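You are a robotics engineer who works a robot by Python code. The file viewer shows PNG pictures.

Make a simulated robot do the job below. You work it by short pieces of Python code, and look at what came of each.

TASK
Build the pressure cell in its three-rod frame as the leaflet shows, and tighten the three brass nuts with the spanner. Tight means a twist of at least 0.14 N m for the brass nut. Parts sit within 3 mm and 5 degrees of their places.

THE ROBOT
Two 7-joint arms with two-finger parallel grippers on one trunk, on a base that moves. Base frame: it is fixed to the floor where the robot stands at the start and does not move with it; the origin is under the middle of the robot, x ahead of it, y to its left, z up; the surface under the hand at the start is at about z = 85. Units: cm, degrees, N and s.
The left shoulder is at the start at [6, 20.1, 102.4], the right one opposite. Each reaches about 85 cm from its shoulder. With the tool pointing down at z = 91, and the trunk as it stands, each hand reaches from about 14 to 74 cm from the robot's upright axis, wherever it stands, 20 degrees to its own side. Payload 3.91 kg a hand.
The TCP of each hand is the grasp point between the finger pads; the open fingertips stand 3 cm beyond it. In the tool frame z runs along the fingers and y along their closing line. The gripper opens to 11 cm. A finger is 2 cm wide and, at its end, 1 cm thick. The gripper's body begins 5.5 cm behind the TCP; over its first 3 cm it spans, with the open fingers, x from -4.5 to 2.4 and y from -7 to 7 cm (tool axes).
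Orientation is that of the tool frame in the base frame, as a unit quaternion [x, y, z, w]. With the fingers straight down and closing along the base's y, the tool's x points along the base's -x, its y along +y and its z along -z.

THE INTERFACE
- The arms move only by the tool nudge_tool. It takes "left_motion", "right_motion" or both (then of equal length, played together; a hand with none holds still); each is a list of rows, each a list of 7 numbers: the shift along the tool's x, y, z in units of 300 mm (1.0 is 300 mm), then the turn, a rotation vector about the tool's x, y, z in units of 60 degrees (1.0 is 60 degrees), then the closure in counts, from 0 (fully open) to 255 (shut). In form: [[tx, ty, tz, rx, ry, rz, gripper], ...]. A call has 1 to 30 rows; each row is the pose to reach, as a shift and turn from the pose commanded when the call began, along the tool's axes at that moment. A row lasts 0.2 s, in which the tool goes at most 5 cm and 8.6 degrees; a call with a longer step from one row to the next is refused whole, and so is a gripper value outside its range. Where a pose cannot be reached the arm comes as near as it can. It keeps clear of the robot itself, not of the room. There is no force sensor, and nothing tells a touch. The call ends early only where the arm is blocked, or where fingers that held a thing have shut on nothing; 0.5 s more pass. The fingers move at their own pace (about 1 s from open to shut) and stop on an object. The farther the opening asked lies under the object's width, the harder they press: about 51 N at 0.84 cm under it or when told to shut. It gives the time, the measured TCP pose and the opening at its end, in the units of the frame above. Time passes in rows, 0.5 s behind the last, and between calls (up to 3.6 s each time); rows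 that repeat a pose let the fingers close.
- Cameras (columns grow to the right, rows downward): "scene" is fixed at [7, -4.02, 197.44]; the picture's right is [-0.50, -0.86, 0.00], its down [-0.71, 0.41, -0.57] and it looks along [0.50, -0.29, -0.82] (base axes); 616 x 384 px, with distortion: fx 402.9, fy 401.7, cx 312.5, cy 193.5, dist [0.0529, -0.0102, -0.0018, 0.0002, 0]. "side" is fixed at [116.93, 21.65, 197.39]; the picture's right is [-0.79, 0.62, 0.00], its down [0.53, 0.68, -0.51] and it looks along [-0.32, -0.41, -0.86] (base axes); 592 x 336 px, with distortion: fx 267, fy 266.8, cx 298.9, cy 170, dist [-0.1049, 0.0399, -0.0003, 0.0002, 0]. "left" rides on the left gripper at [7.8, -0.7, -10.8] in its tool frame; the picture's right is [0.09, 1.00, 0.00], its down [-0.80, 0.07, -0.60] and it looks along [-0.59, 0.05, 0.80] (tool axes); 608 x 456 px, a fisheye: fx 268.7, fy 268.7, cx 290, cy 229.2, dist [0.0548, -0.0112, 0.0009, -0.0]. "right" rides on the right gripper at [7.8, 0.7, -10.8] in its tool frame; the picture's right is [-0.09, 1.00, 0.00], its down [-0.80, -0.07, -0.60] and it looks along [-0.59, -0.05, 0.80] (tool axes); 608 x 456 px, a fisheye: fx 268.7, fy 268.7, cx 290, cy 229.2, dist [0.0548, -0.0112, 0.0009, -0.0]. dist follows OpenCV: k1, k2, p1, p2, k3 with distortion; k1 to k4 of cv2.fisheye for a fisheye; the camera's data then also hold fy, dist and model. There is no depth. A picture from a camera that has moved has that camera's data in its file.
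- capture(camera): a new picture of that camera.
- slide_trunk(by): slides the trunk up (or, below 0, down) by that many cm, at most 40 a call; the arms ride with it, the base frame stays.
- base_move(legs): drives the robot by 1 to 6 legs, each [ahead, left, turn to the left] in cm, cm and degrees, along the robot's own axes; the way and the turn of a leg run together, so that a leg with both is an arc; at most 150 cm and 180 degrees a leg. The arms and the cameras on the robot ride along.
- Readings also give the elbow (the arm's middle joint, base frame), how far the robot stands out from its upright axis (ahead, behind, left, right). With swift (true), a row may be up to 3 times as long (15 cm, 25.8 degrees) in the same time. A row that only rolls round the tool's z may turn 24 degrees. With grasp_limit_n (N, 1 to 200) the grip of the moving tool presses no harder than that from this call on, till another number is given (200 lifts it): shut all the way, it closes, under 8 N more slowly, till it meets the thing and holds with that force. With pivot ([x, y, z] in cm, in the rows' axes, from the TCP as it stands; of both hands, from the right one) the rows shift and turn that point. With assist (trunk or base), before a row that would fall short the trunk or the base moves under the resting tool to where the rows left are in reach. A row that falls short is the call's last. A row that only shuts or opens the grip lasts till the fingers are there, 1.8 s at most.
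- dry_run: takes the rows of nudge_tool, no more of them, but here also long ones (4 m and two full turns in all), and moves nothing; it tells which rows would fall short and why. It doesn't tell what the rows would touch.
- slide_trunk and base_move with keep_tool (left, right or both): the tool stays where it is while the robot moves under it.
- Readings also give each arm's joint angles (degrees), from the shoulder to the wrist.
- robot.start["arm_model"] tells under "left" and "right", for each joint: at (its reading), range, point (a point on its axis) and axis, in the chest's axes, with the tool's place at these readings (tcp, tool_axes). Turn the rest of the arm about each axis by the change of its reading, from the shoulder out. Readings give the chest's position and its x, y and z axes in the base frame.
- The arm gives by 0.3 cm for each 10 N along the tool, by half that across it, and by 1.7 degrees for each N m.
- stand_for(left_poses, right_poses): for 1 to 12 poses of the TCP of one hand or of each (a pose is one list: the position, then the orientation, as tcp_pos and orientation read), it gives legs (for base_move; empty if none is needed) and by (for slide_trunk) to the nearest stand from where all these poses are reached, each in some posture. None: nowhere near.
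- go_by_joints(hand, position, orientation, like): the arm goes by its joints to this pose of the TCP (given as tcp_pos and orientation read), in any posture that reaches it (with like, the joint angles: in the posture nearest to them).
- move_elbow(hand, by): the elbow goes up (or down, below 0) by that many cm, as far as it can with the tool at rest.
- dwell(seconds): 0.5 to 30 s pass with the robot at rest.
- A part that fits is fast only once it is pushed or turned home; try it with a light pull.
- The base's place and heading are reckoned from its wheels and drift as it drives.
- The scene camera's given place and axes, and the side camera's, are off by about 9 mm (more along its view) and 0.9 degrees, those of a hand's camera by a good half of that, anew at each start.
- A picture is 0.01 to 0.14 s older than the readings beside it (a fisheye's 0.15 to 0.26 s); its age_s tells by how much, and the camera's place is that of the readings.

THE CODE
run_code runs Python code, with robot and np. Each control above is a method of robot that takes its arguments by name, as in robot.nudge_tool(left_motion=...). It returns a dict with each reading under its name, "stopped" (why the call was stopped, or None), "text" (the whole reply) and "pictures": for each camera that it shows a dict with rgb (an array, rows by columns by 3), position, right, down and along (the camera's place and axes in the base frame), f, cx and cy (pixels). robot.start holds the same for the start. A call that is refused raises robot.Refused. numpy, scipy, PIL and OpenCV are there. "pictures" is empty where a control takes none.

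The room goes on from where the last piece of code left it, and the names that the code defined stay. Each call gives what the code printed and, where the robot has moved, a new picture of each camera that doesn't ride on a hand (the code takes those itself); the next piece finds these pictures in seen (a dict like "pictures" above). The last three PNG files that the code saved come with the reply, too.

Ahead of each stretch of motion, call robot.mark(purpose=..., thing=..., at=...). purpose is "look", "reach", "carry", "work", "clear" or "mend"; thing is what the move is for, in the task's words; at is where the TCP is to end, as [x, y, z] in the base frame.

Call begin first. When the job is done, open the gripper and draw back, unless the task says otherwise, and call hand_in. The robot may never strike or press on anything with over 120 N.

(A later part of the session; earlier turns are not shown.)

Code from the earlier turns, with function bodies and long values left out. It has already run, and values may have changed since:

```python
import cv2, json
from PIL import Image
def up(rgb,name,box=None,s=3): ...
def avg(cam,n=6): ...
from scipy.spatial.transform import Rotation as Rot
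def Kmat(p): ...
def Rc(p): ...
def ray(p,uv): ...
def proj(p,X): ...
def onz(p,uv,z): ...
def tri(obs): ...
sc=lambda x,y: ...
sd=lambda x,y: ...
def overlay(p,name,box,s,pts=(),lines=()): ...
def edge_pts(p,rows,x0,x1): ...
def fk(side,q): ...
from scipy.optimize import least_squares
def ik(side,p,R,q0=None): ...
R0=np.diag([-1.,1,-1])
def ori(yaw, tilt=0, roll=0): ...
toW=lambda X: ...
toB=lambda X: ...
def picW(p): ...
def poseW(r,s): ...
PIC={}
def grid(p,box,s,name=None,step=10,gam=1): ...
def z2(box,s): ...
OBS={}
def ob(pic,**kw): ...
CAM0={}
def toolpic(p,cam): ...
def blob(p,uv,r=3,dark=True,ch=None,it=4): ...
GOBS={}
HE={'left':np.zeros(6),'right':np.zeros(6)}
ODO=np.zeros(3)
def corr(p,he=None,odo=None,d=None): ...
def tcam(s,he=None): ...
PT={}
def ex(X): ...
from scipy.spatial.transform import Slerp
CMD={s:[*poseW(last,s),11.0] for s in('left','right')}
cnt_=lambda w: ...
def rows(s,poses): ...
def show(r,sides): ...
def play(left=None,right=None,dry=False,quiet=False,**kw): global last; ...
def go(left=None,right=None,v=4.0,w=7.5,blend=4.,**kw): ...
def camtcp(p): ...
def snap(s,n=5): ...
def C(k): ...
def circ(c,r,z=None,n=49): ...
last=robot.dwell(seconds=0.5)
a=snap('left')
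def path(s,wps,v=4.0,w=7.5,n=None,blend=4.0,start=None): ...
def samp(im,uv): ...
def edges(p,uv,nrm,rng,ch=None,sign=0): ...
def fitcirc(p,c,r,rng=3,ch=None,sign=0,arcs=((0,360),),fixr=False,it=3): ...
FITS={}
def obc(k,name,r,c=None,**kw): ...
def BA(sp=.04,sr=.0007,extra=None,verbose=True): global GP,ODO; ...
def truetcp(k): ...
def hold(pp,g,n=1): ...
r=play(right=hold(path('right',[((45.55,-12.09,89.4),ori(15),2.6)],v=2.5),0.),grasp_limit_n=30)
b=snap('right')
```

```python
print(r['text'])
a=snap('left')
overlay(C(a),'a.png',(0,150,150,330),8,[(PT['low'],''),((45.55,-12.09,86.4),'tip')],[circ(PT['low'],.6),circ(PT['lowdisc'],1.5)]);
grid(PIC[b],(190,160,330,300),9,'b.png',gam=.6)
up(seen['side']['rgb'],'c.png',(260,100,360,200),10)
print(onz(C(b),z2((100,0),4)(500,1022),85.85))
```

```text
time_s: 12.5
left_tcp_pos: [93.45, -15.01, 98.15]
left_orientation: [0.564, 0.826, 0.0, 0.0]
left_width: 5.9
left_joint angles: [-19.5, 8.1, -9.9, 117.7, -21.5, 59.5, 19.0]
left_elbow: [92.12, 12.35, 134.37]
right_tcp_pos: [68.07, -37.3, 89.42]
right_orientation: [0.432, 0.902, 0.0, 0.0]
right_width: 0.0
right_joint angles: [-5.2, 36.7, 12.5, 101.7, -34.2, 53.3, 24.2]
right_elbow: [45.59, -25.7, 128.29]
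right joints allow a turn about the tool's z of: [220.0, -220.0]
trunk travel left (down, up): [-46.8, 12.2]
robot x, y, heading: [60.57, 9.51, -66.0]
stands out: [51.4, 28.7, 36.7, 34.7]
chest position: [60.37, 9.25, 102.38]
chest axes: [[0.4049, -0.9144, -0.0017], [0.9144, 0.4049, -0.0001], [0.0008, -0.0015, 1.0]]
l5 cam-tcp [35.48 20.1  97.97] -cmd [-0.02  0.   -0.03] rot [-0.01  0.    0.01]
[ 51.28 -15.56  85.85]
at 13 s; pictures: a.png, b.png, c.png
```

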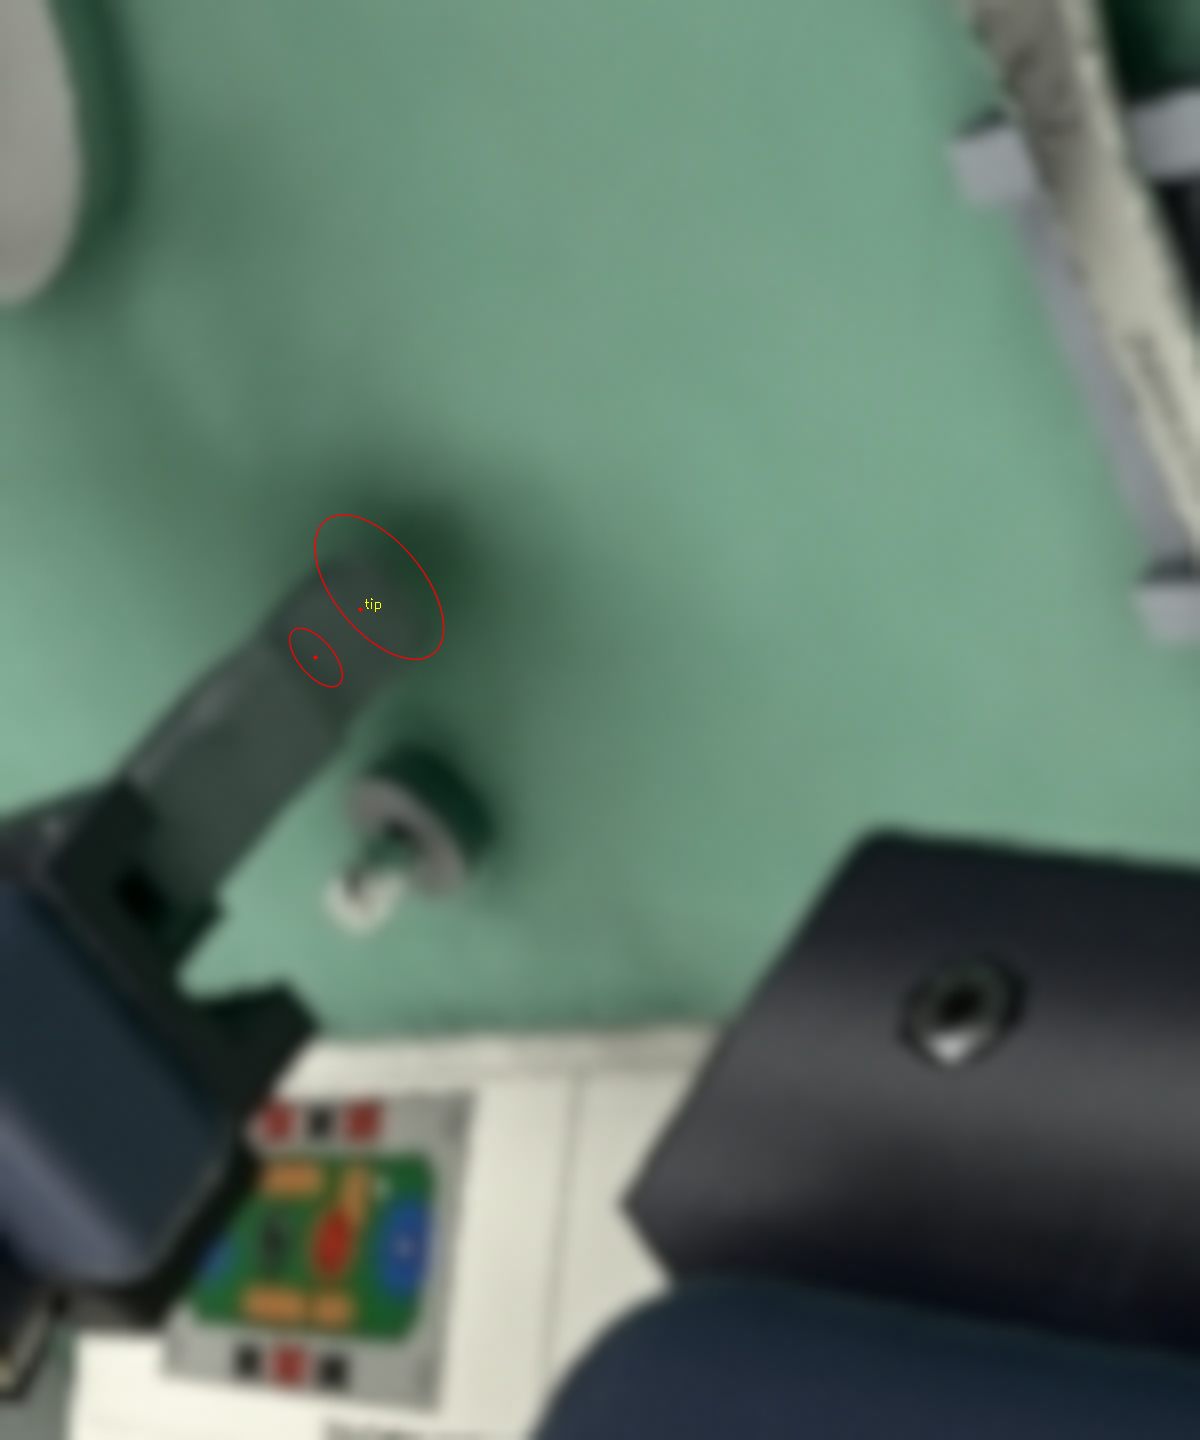

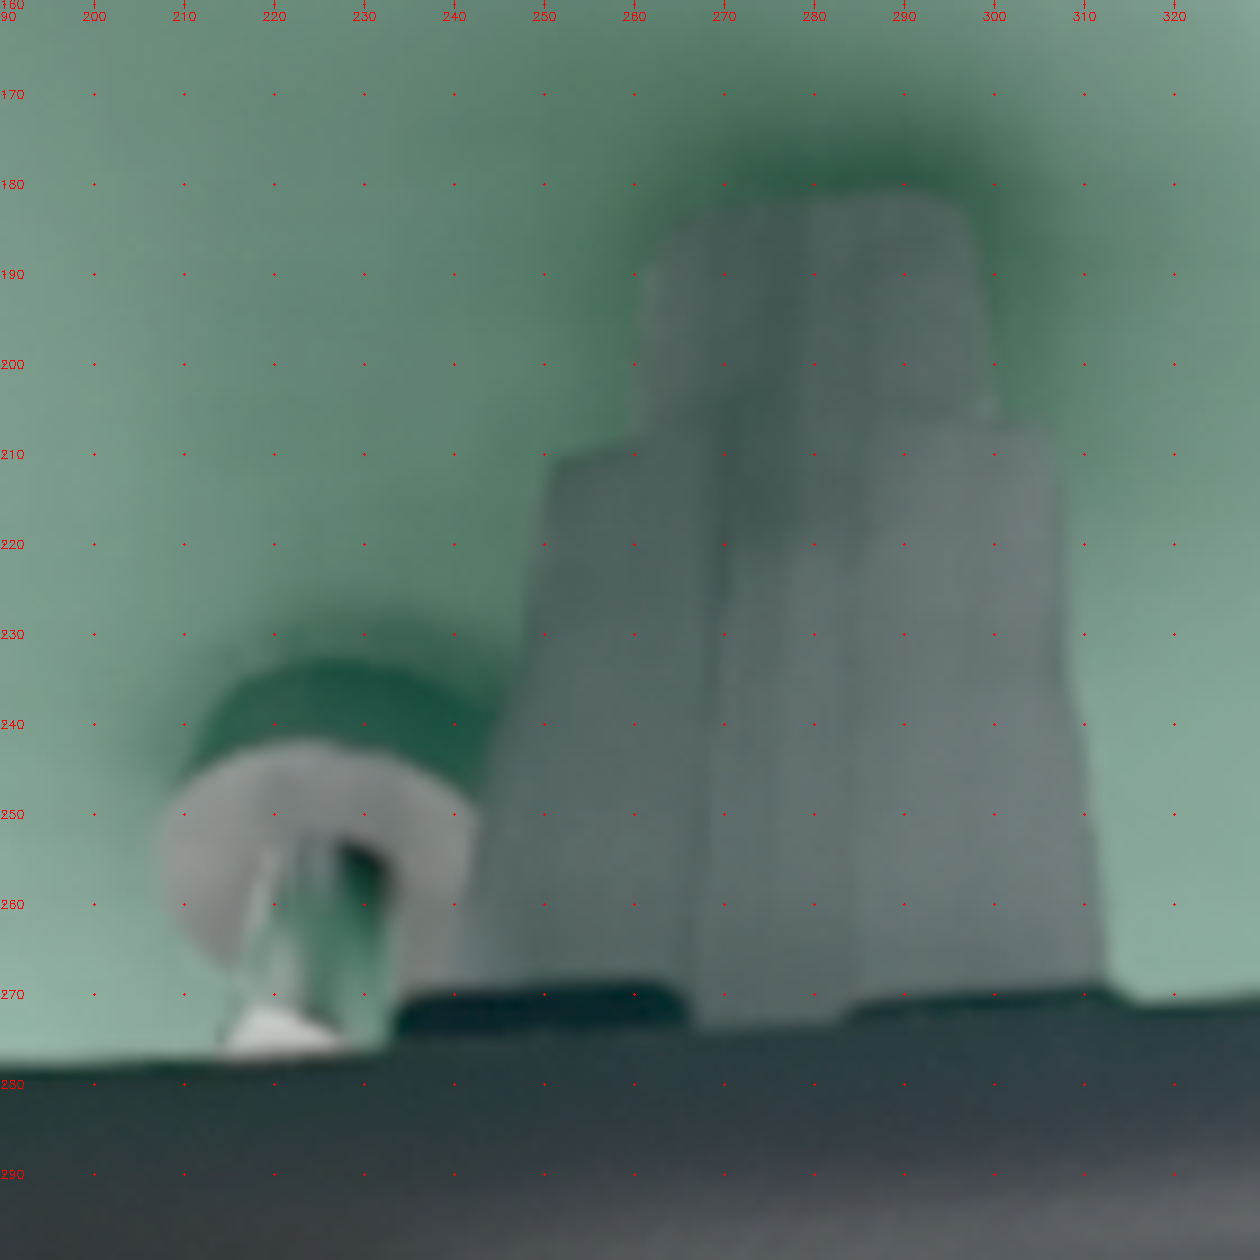

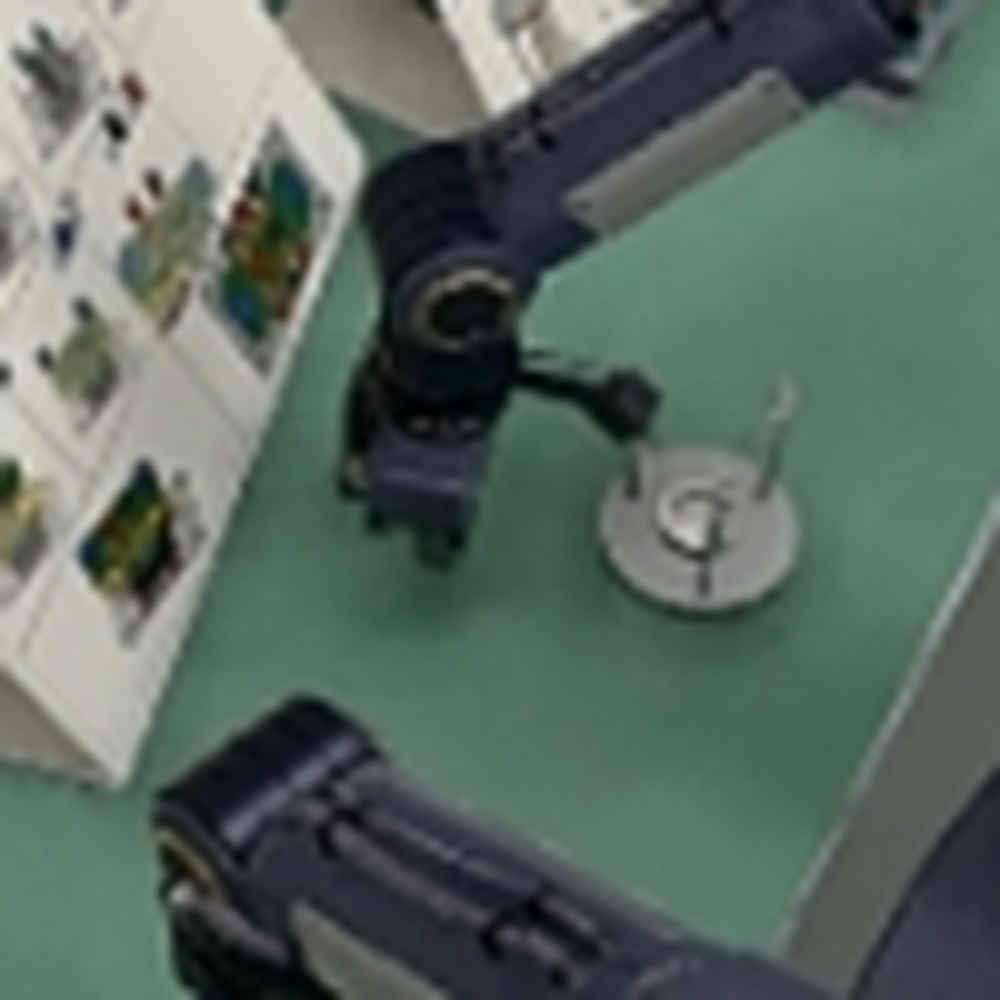

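```python
fa=z2((0,150),8);fb=z2((190,160),9)
print(tri([(C('l5'),fa(408,838)),(C('r5'),fb(320,875))]),onz(C('l5'),fa(408,838),85.85),onz(C('l5'),fa(352,910),87.7))
last=robot.dwell(seconds=0.5)
a=snap('left');b=snap('right')
A=[grid(PIC[k],(190,215,270,295),7,gam=.7) for k in('r5',b)];B=[grid(PIC[k],(10,210,90,290),7,gam=.7) for k in('l5',a)]
Image.fromarray(np.vstack([np.hstack(A),np.hstack(B)])).save('a.png')
Image.fromarray(np.hstack([grid(PIC['r4'],(255,122,305,172),12),grid(PIC['l4'],(248,122,298,172),12),grid(PIC['l4'],(20,200,70,250),12)])).save('b.png')
```

```text
(array([ 51.77, -15.57,  85.51]), [0.003349476941885404, 0.0033494769418833076]) [ 51.43 -15.06  85.85] [ 51.62 -15.26  87.7 ]
l6 cam-tcp [35.48 20.1  97.97] -cmd [-0.02  0.   -0.03] rot [-0.01  0.    0.01]
r6 cam-tcp [ 45.54 -12.24  89.28] -cmd [-0.01 -0.15 -0.12] rot [-0.04 -0.1  -0.08]
at 13 s; pictures: scene, side, a.png, b.png
```

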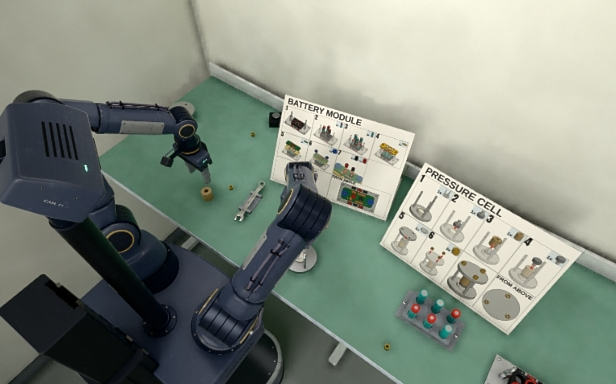

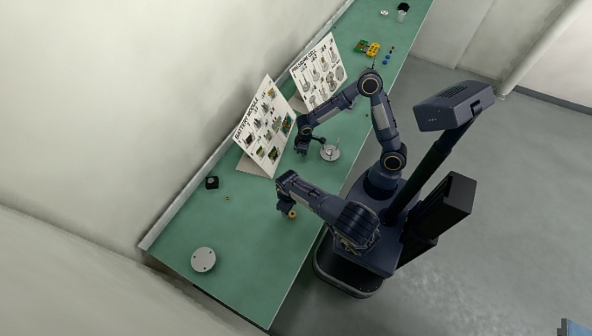

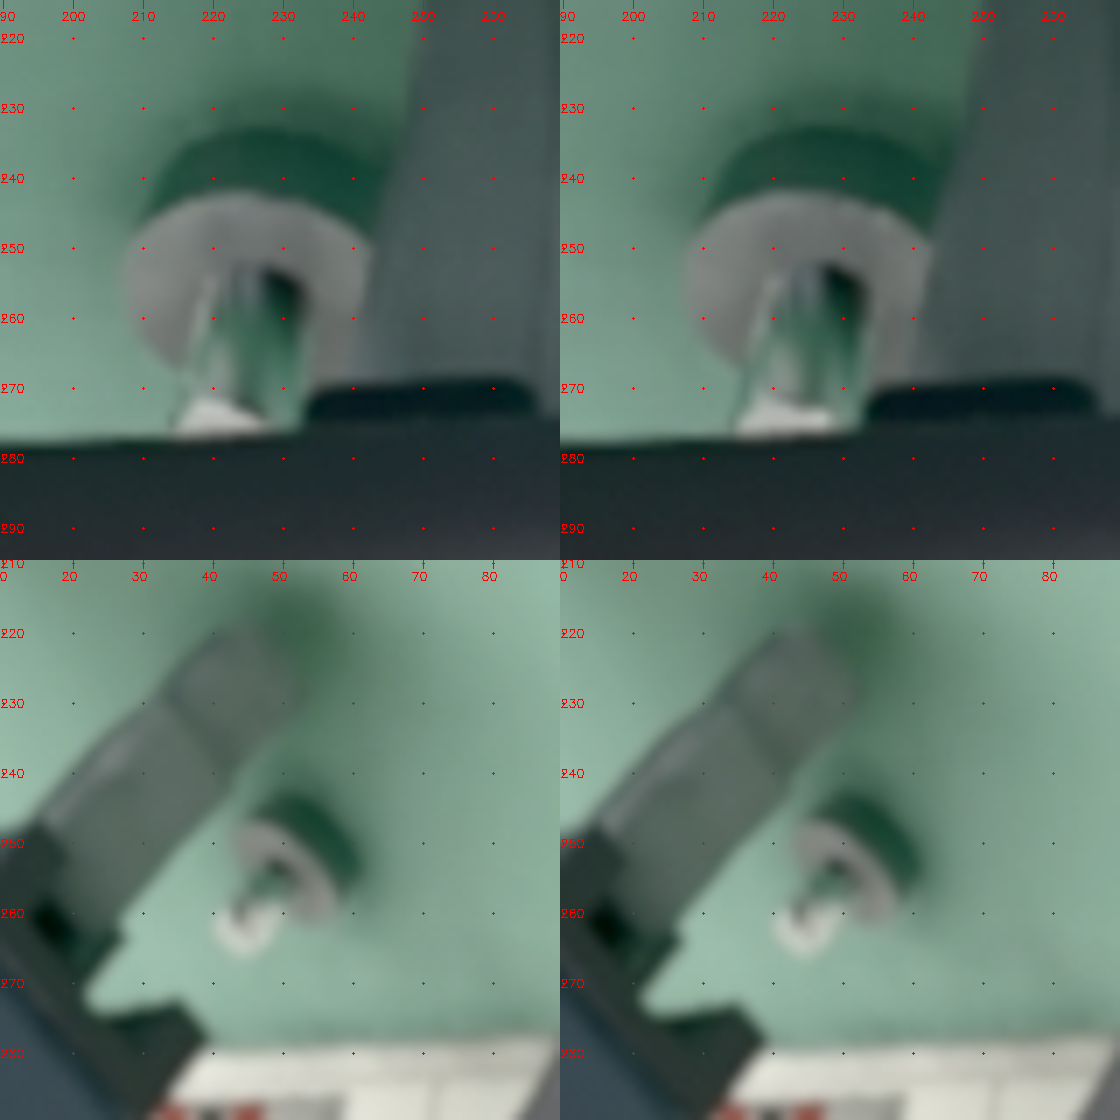

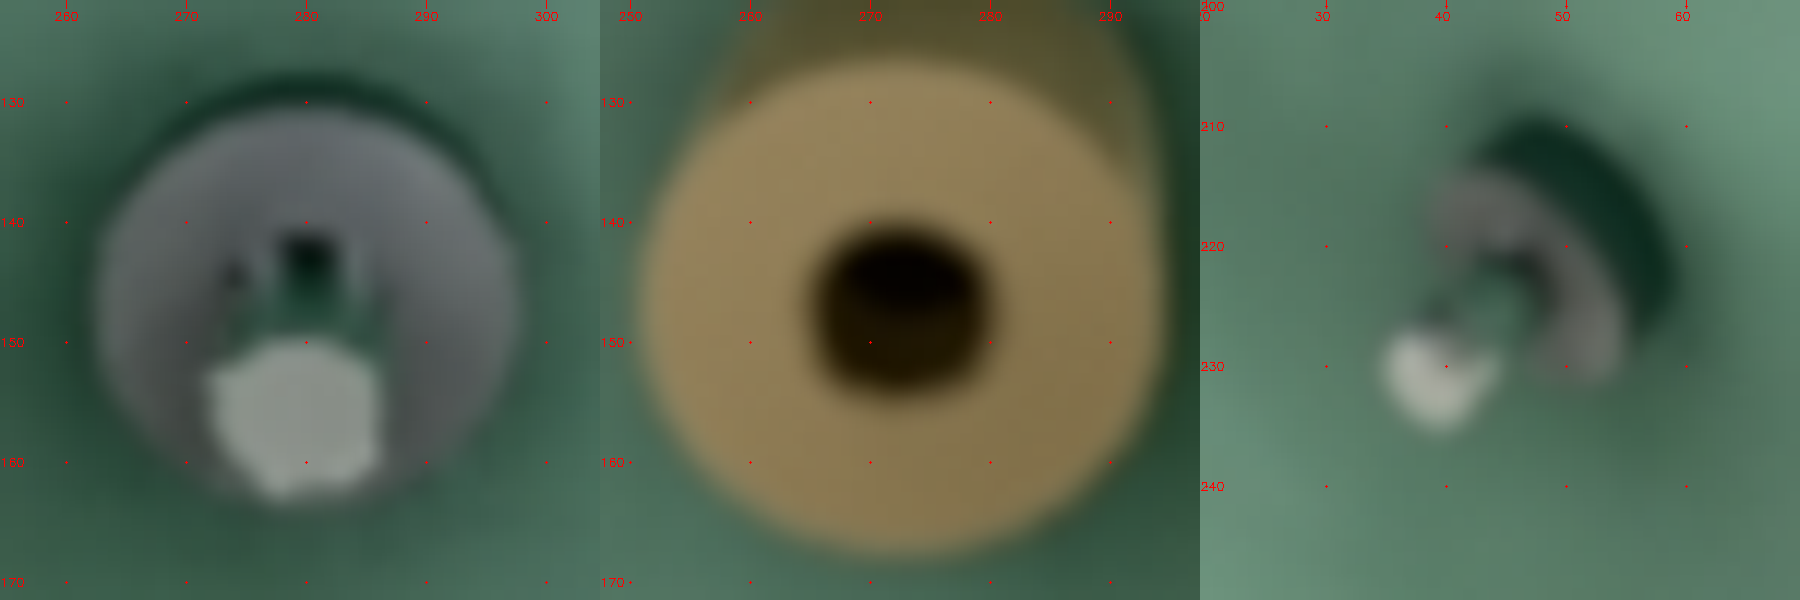

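```python
robot.mark(purpose='mend',thing='lower piston',at=toB((51.4,-15.4,89.4)))
r=go(right=[((45.8,-12.2,92.6),ori(13),1.5),((51.4,-15.42,92.3),ori(-2.5),3.4)],v=3)
b=snap('right');a=snap('left')
obc(b,'low2disc',1.5,c=(51.4,-15.42,85.85),ch=(1,-1.5,1),sign=-1,rng=5)
obc(b,'low2',.55,c=(51.4,-15.42,87.7),sign=-1,rng=4)
overlay(C(b),'a.png',(100,0,480,300),4,[(X,k) for k,X in PT.items()],list(FITS[b].values())+[circ(PT['base'],5.03)]);
```

```text
right t 14.7 read [ 51.53 -15.35  92.19] -cmd [ 0.13  0.07 -0.11] rot [-0.08  0.35 -0.19] w 3.4 q [ -3  39  11  87 -30  62  30]
r7 cam-tcp [ 51.58 -15.4   92.29] -cmd [ 0.18  0.02 -0.01] rot [-0.07  0.33 -0.11]
l7 cam-tcp [35.49 20.1  97.96] -cmd [-0.01 -0.   -0.04] rot [-0.01  0.01  0.01]
r7 low2disc [ 51.54 -15.33  85.85] r 1.520 e 0.008 n 90 [283.54 171.88] None
r7 low2 [ 51.62 -15.33  87.7 ] r 0.564 e 0.017 n 90 [283.19 184.91] None
at 15 s; pictures: scene, side, a.png
```

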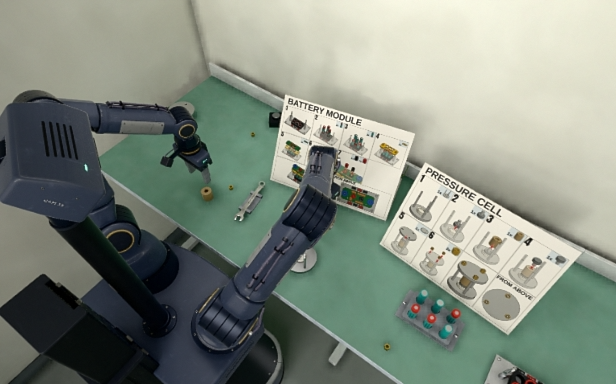

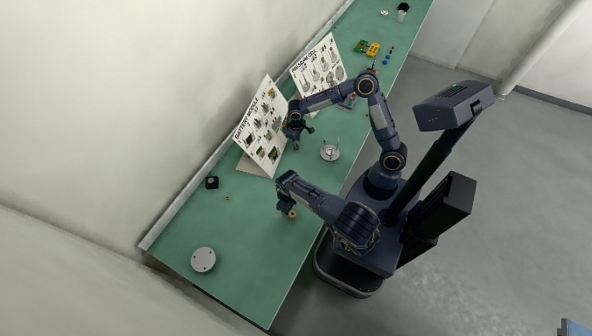

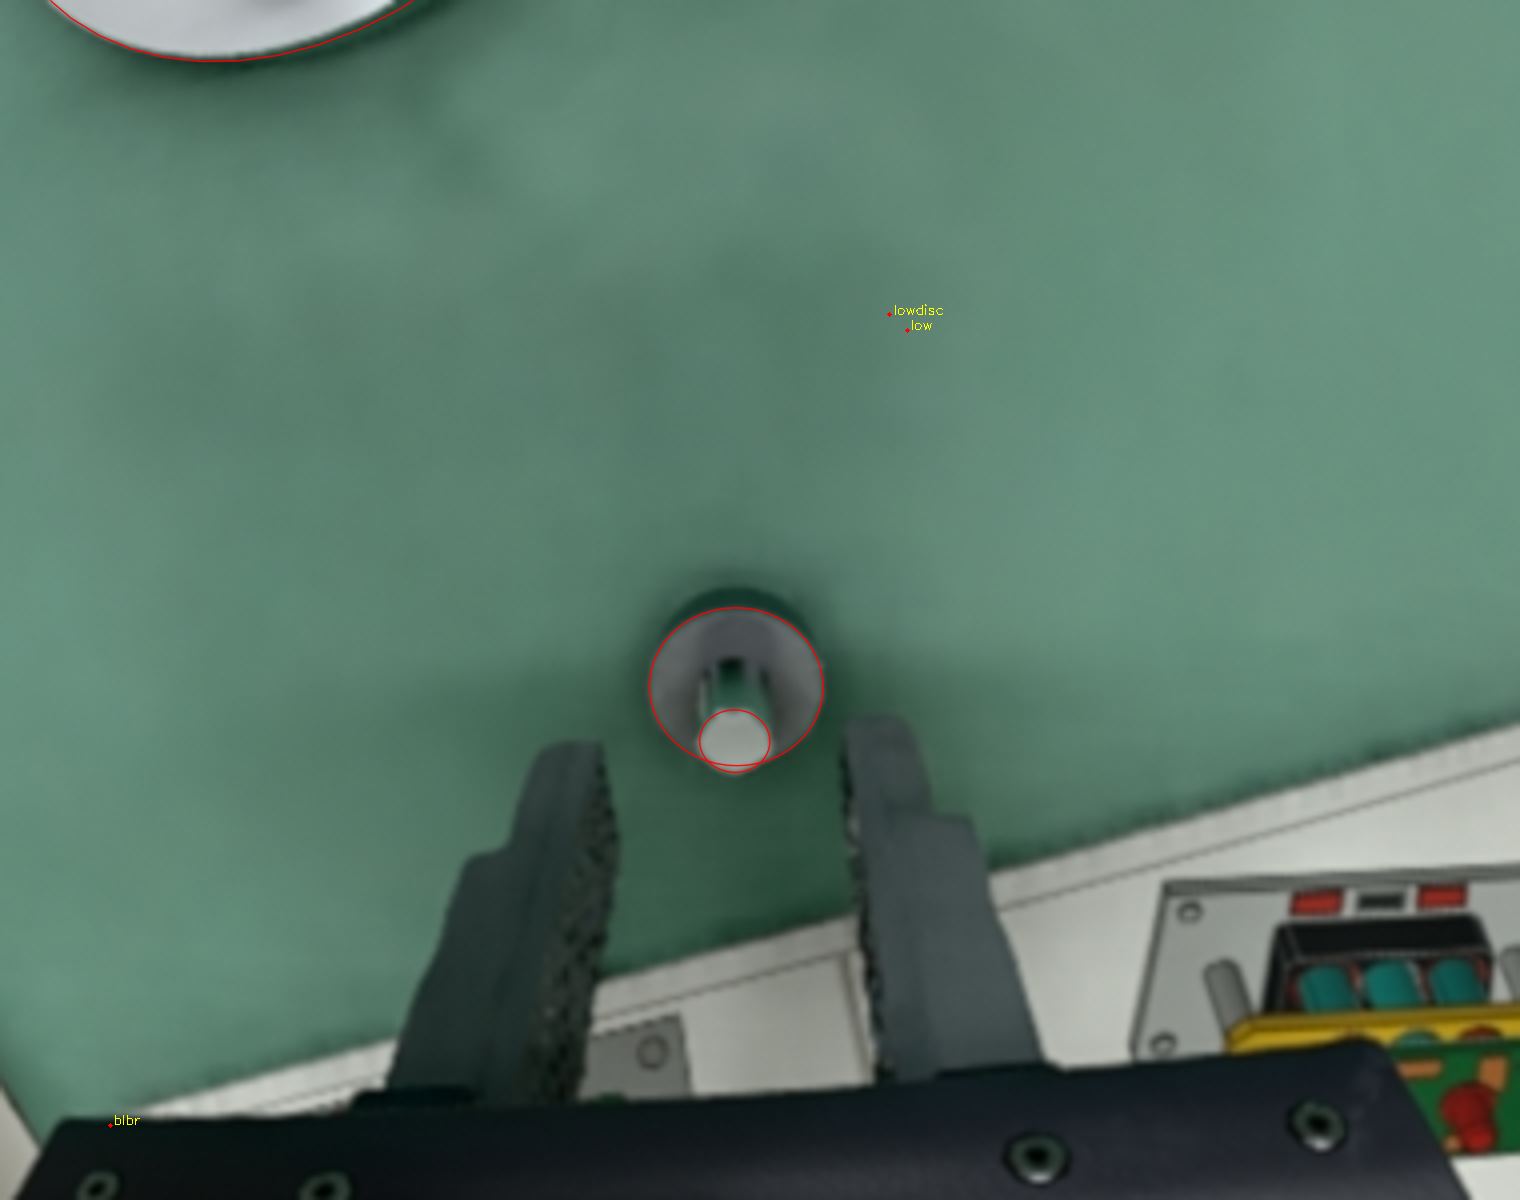

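```python
robot.mark(purpose='reach',thing='lower piston',at=toB((51.55,-15.35,89.2)))
r=go(right=[((51.42,-15.35,89.22),ori(-2.5,.2),2.0)],v=1.5,grasp_limit_n=6)
b0=snap('right')
r=play(right=[(CMD['right'][0],CMD['right'][1],0.)],grasp_limit_n=6)
b=snap('right')
Image.fromarray(np.hstack([grid(PIC[k],(220,150,340,280),7,gam=.7) for k in(b0,b)])).save('a.png')
```

```text
right t 15.9 read [ 51.46 -15.25  89.11] -cmd [ 0.04  0.1  -0.11] rot [-0.15  0.24  0.06] w 2.08 q [ -3  42  10  89 -32  58  32]
r8 cam-tcp [ 51.45 -15.39  89.29] -cmd [ 0.03 -0.04  0.07] rot [-0.18  0.12  0.04]
  right t 17.1 read [ 51.5  -15.24  89.12] -cmd [ 0.08  0.11 -0.1 ] rot [0.11 0.26 0.06] w 1.13 q [ -2  42  10  89 -31  58  31]
r9 cam-tcp [ 51.61 -15.4   89.35] -cmd [ 0.19 -0.05  0.13] rot [ 0.08  0.32 -0.04]
at 17 s; pictures: scene, side, a.png
```

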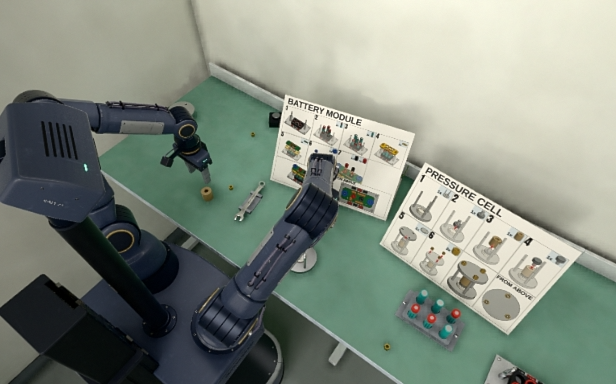

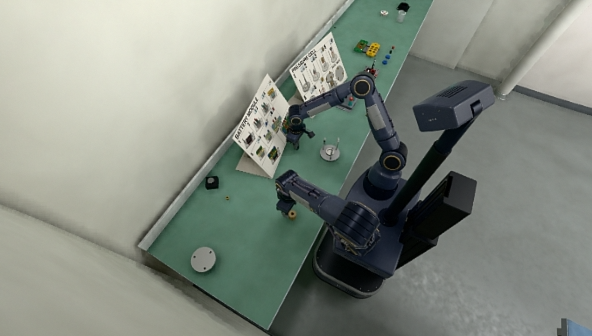

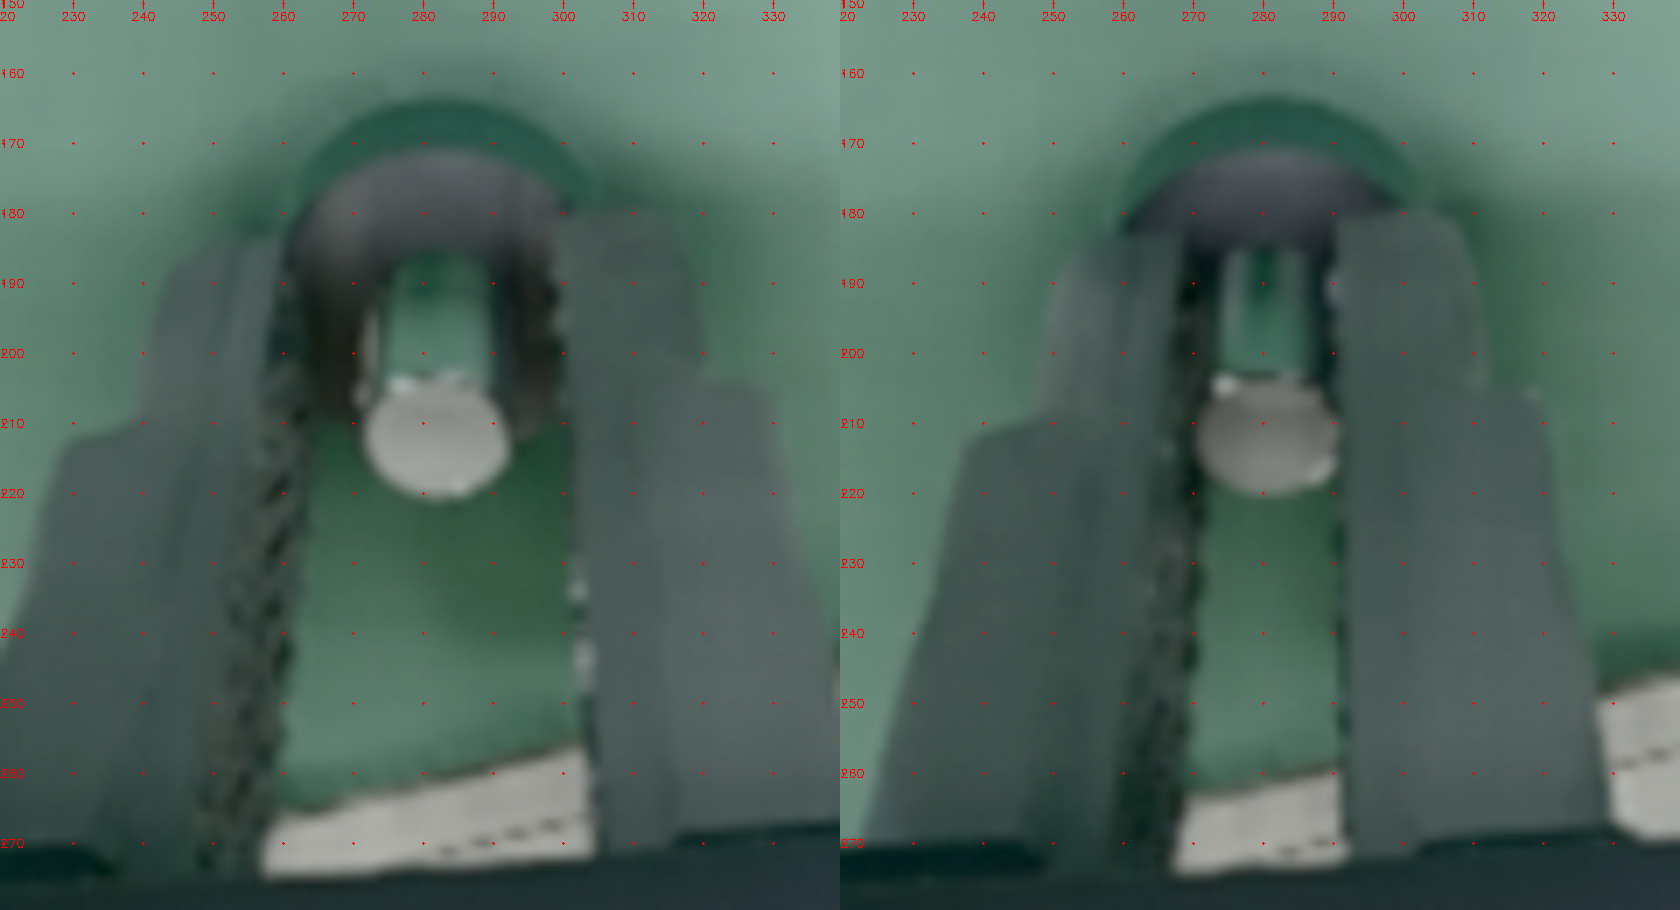

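```python
def T(k):
    p=PIC[k]; t,R=CAM0[p['side']]; q=toolpic(p,(R0@t,R0@R)); q.pop('odo',None); return corr(q)
for k in('r8','r9'):
    print(fitcirc(T(k),(0,0,-1.5),.55,sign=-1,rng=4),fitcirc(T(k),(0,0,-3.37),1.5,ch=(1,-1.5,1),sign=-1,arcs=((135,225),),fixr=True),fitcirc(T(k),(0,0,-4.37),1.5,sign=1,arcs=((125,235),),fixr=True))
robot.mark(purpose='carry',thing='lower piston',at=toB((34.7,-19.9,90.6)))
r=go(right=[((50.,-15.8,97),None,0),((43,-17.7,101.8),None,0),((34.7,-19.9,101.8),ori(-2.5,.1),0),((34.7,-19.9,94),None,0)],v=3.2,blend=3.5)
b=snap('right')
overlay(C(b),'a.png',(130,30,430,290),5,[(X,k) for k,X in PT.items()],[circ(PT['base'],5.03),circ(PT['cup'],2.05),circ(PT['cup'],1.6)]);
```

```text
(array([ 0.14,  0.04, -1.5 ]), np.float64(0.545509395568521), 0.010513286305833147, 89) (array([ 0.03,  0.07, -3.37]), 1.5, 0.012435071812483045, 23) (array([-0.02,  0.07, -4.37]), 1.5, 0.0037005302903313497, 28)
(array([ 0.13, -0.03, -1.5 ]), np.float64(0.5426167971536371), 0.012845636415228179, 87) (array([ 0.01, -0.01, -3.37]), 1.5, 0.010446799958285125, 23) (array([-0.04, -0.02, -4.37]), 1.5, 0.006388648917319273, 28)
  right t 20.2 read [ 34.76 -19.93  93.82] -cmd [ 0.06 -0.03 -0.18] rot [ 0.16  0.06 -0.19] w 1.13 q [  0  12   9 123 -28  52  31]
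r10 cam-tcp [ 34.68 -20.06  94.16] -cmd [-0.02 -0.16  0.16] rot [ 0.11 -0.07 -0.11]
at 20 s; pictures: scene, side, a.png
```

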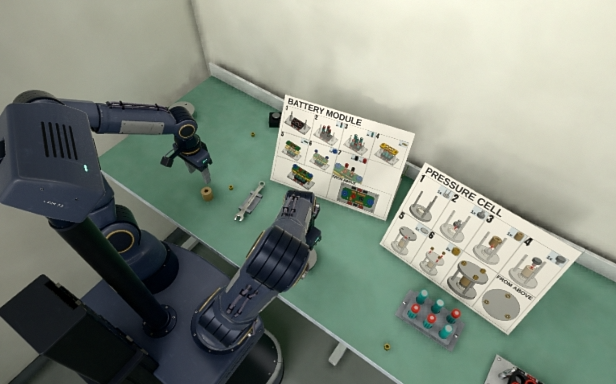

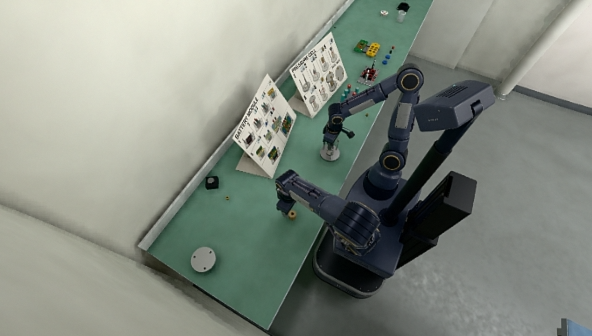

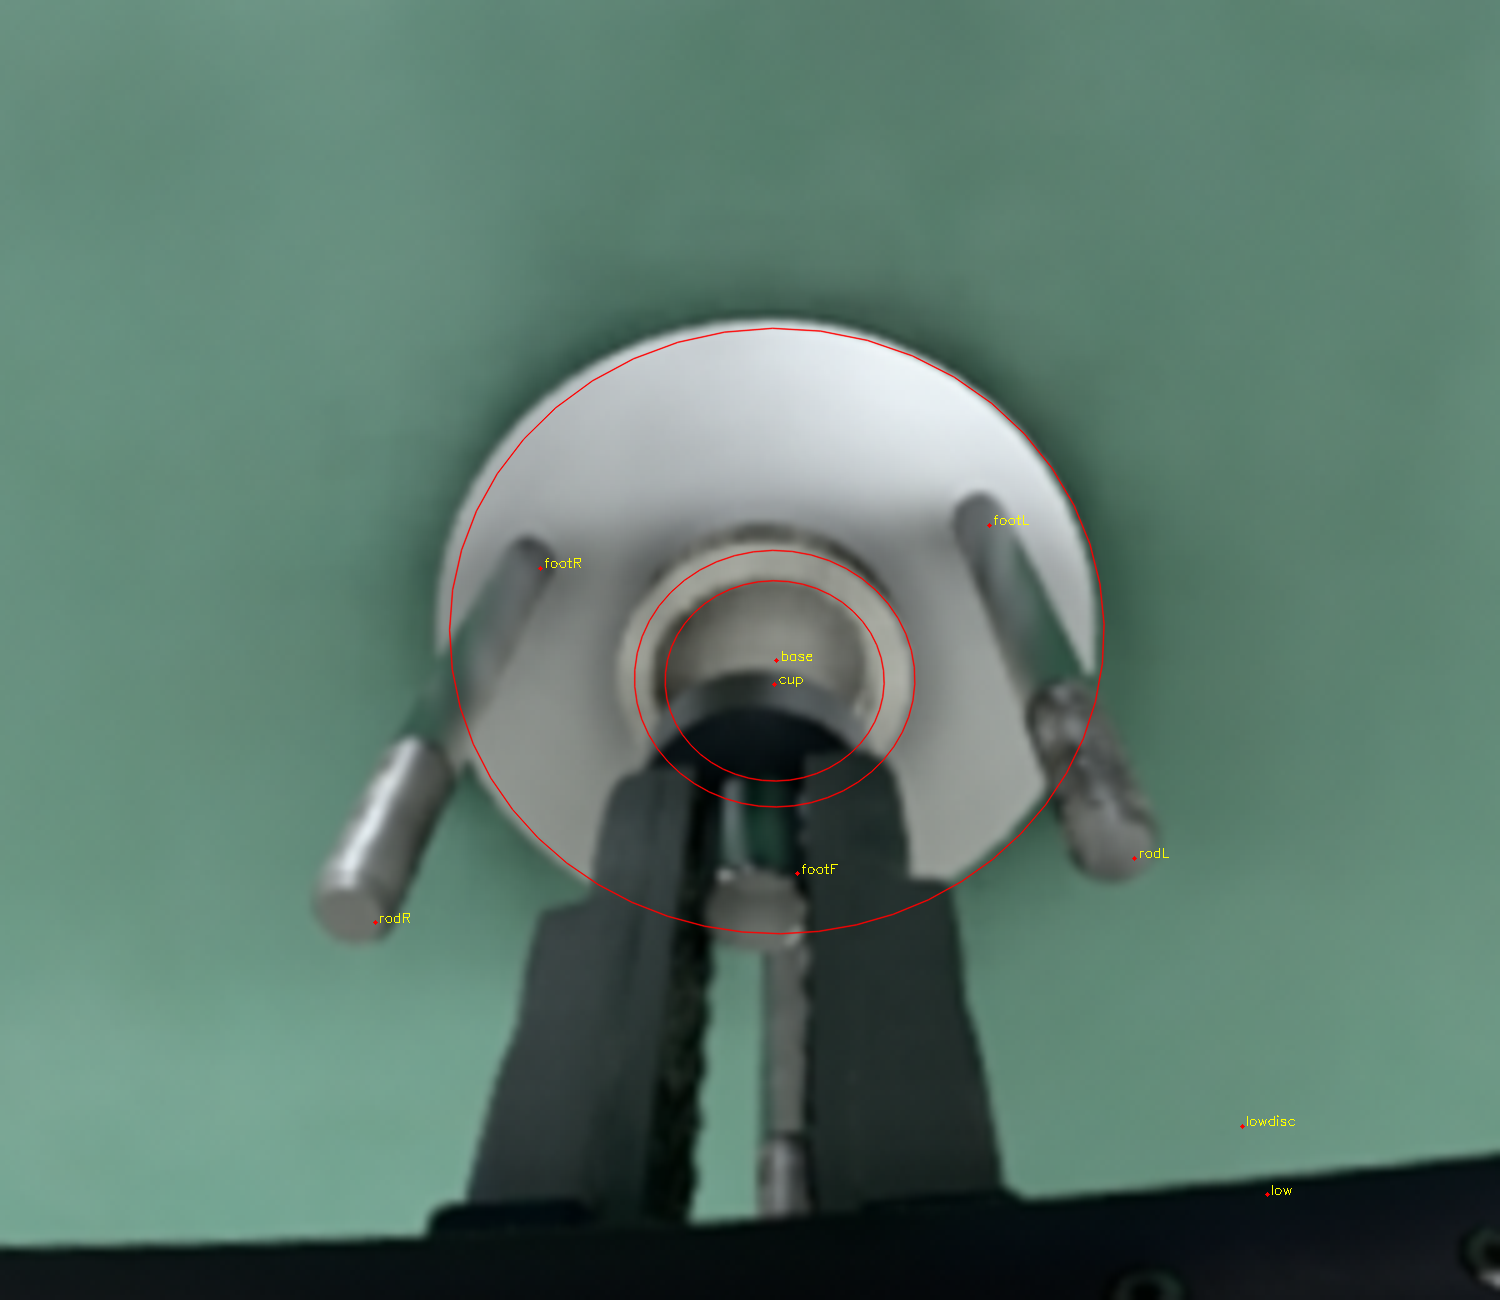

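```python
p=T(b); L=[]
for z in(-8.0,-8.15,-8.3):
    o=fitcirc(p,(0,-.05,z),5.03,rng=4,ch=(1,-1,1),sign=-1,arcs=((40,65),(100,258),(292,315))); print('base',o)
L.append(circ(*o[:2]))
for z in(-7.1,-7.3):
    o=fitcirc(p,(0,-.05,z),2.12,rng=2.5,sign=-1,arcs=((70,295),)); print('cup out',o)
    o2=fitcirc(p,(0,-.05,z),1.57,rng=2.5,sign=1,arcs=((85,280),)); print('cup in',o2)
L+=[circ(*o[:2]),circ(*o2[:2])]
f5=z2((130,30),5)
for z in(1.1,1.3,1.5):
    A=onz(p,f5(353,913),z);B=onz(p,f5(1115,853),z); d=np.linalg.norm(A-B); e=(B-A)/d; print(A,B,d,(A+B)/2+np.array([e[1],-e[0],0])*d/12**.5,np.degrees(np.arctan2(-e[0],e[1])))
A=onz(p,f5(528,562),-8.15);B=onz(p,f5(979,518),-8.15); print(A,B,np.linalg.norm(A-B))
print(fitcirc(p,(0.1,0,-1.5),.55,sign=-1,rng=2),fitcirc(p,(0,0,-3.37),1.5,sign=1,arcs=((135,225),),fixr=True),fitcirc(p,(0,0,-4.37),1.5,sign=1,arcs=((135,225),),fixr=True))
overlay(p,'a.png',(180,80,380,240),7,[],L);
```

```text
base (array([-0.23,  0.01, -8.  ]), np.float64(4.96486297620697), 0.006014964086921815, 53)
base (array([-0.17, -0.  , -8.15]), np.float64(5.004351421798949), 0.0060566871093374886, 53)
base (array([-0.11, -0.01, -8.3 ]), np.float64(5.0441665616203775), 0.006198421530473119, 53)
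cup out (array([-0.18,  0.  , -7.1 ]), np.float64(2.099684737486466), 0.007422104325960355, 57)
cup in (array([-0.14,  0.01, -7.1 ]), np.float64(1.6156177191914334), 0.017084367922033716, 46)
cup out (array([-0.1 , -0.01, -7.3 ]), np.float64(2.123405314589755), 0.008224066730501356, 57)
cup in (array([-0.06, -0.01, -7.3 ]), np.float64(1.6326599249455864), 0.01679827889619323, 46)
[-1.91 -3.35  1.1 ] [-1.88  3.33  1.1 ] 6.681714888924498 [ 0.03 -0.02  1.1 ] -0.21750510169433182
[-2.03 -3.26  1.3 ] [-2.01  3.28  1.3 ] 6.544402201955376 [-0.13  0.    1.3 ] -0.21750510169433684
[-2.15 -3.17  1.5 ] [-2.13  3.24  1.5 ] 6.407089514986255 [-0.29  0.03  1.5 ] -0.2175051016943262
[-2.03 -3.31 -8.15] [-2.06  3.29 -8.15] 6.593838455729341
(array([ 0.13, -0.03, -1.5 ]), np.float64(0.5600722701682129), 0.01627429528476032, 76) (array([ 0.02, -0.03, -3.37]), 1.5, 0.006555276230640228, 23) (array([-0.03, -0.03, -4.37]), 1.5, 0.003370716536984175, 18)
at 20 s; pictures: a.png
```

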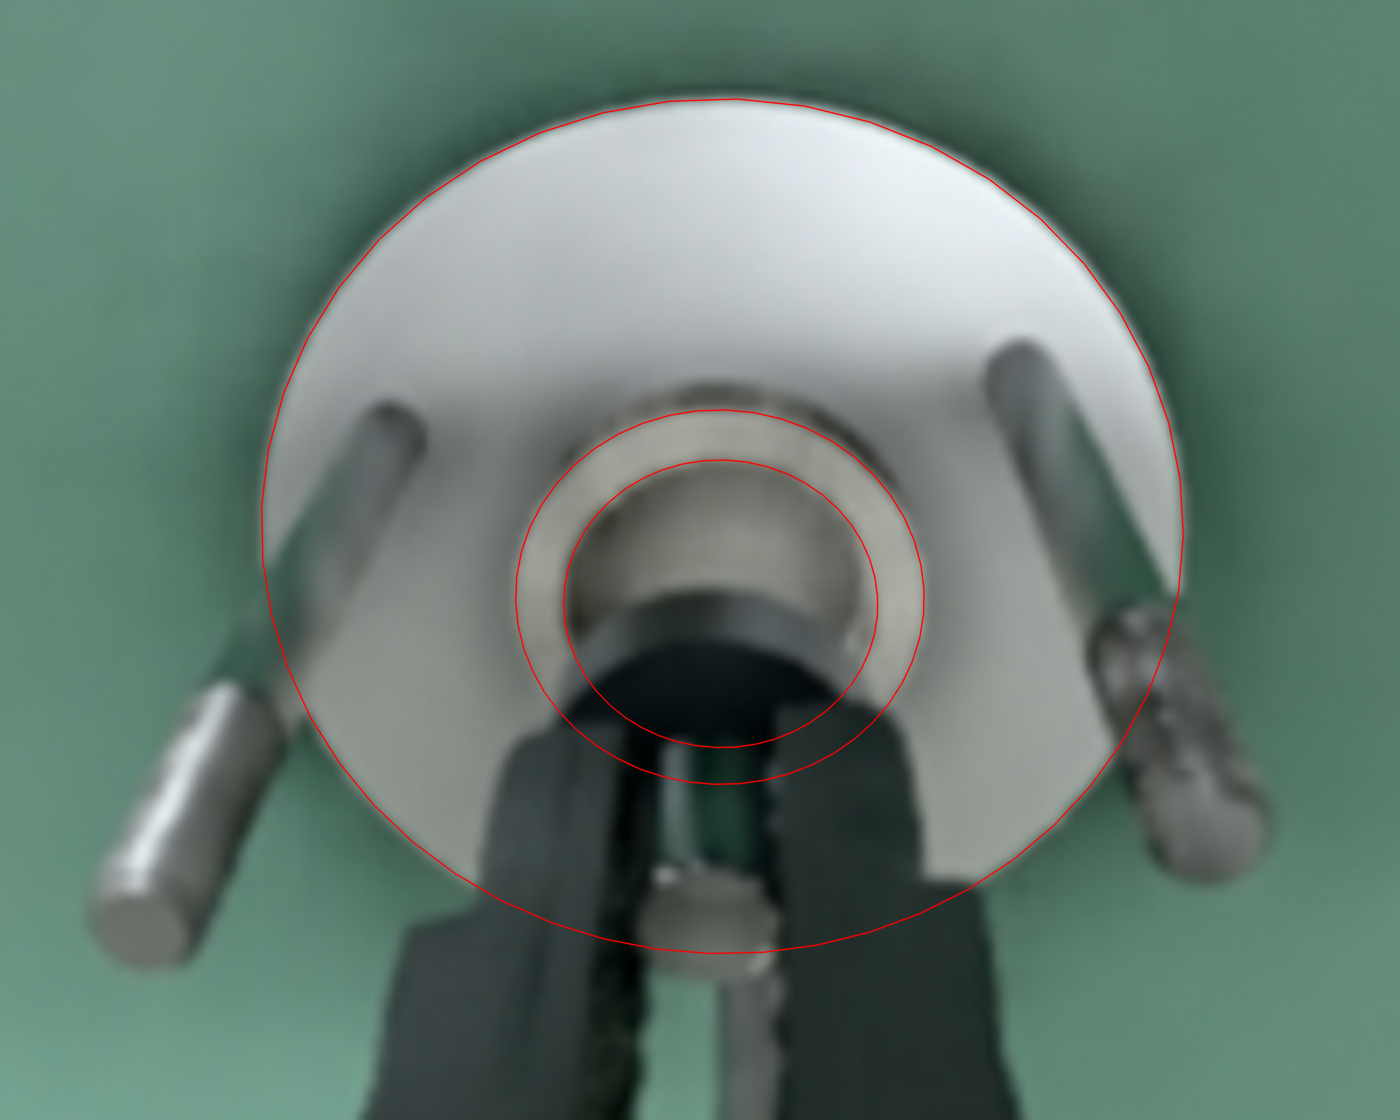

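```python
def rel(s,d): return CMD[s][0]+CMD[s][1]@R0@np.array(d,float)
def relv(s,d,z):
    x=rel(s,d); return np.array([x[0],x[1],z])
g1=CMD['right'][0]+[-.14,.035,-1.8]; g2=CMD['right'][0]+[-.14,.035,-3.42]
r=go(right=[(g1,None,0),(g2,None,0)],v=.8,blend=.5)
b=snap('right');p=T(b)
print(fitcirc(p,(0.1,0,-1.5),.55,sign=-1,rng=4),fitcirc(p,(0,0,-3.37),1.5,sign=1,arcs=((135,225),),fixr=True))
print('base',fitcirc(p,(0,-.03,-4.73),5.0,rng=4,ch=(1,-1,1),sign=-1,arcs=((40,55),(125,235),(300,315))))
overlay(p,'a.png',(160,90,400,290),6,[],[circ((0,-.03,-4.73),5)]);
```

```text
right t 21.9 read [ 34.63 -19.85  90.77] -cmd [0.07 0.02 0.19] rot [-0.03 -0.06  0.06] w 1.13 q [  0  16   8 125 -32  46  34]
r11 cam-tcp [ 34.69 -19.88  90.85] -cmd [ 0.13 -0.01  0.27] rot [-0.06  0.11 -0.09]
(array([ 0.17, -0.03, -1.5 ]), np.float64(0.5702365690421123), 0.012275222290259458, 63) (array([ 0.02, -0.04, -3.37]), 1.5, 0.0045288441249693445, 23)
base (array([-0.1 , -0.05, -4.73]), np.float64(4.966914649031861), 0.003045969579195784, 35)
at 22 s; pictures: scene, side, a.png
```

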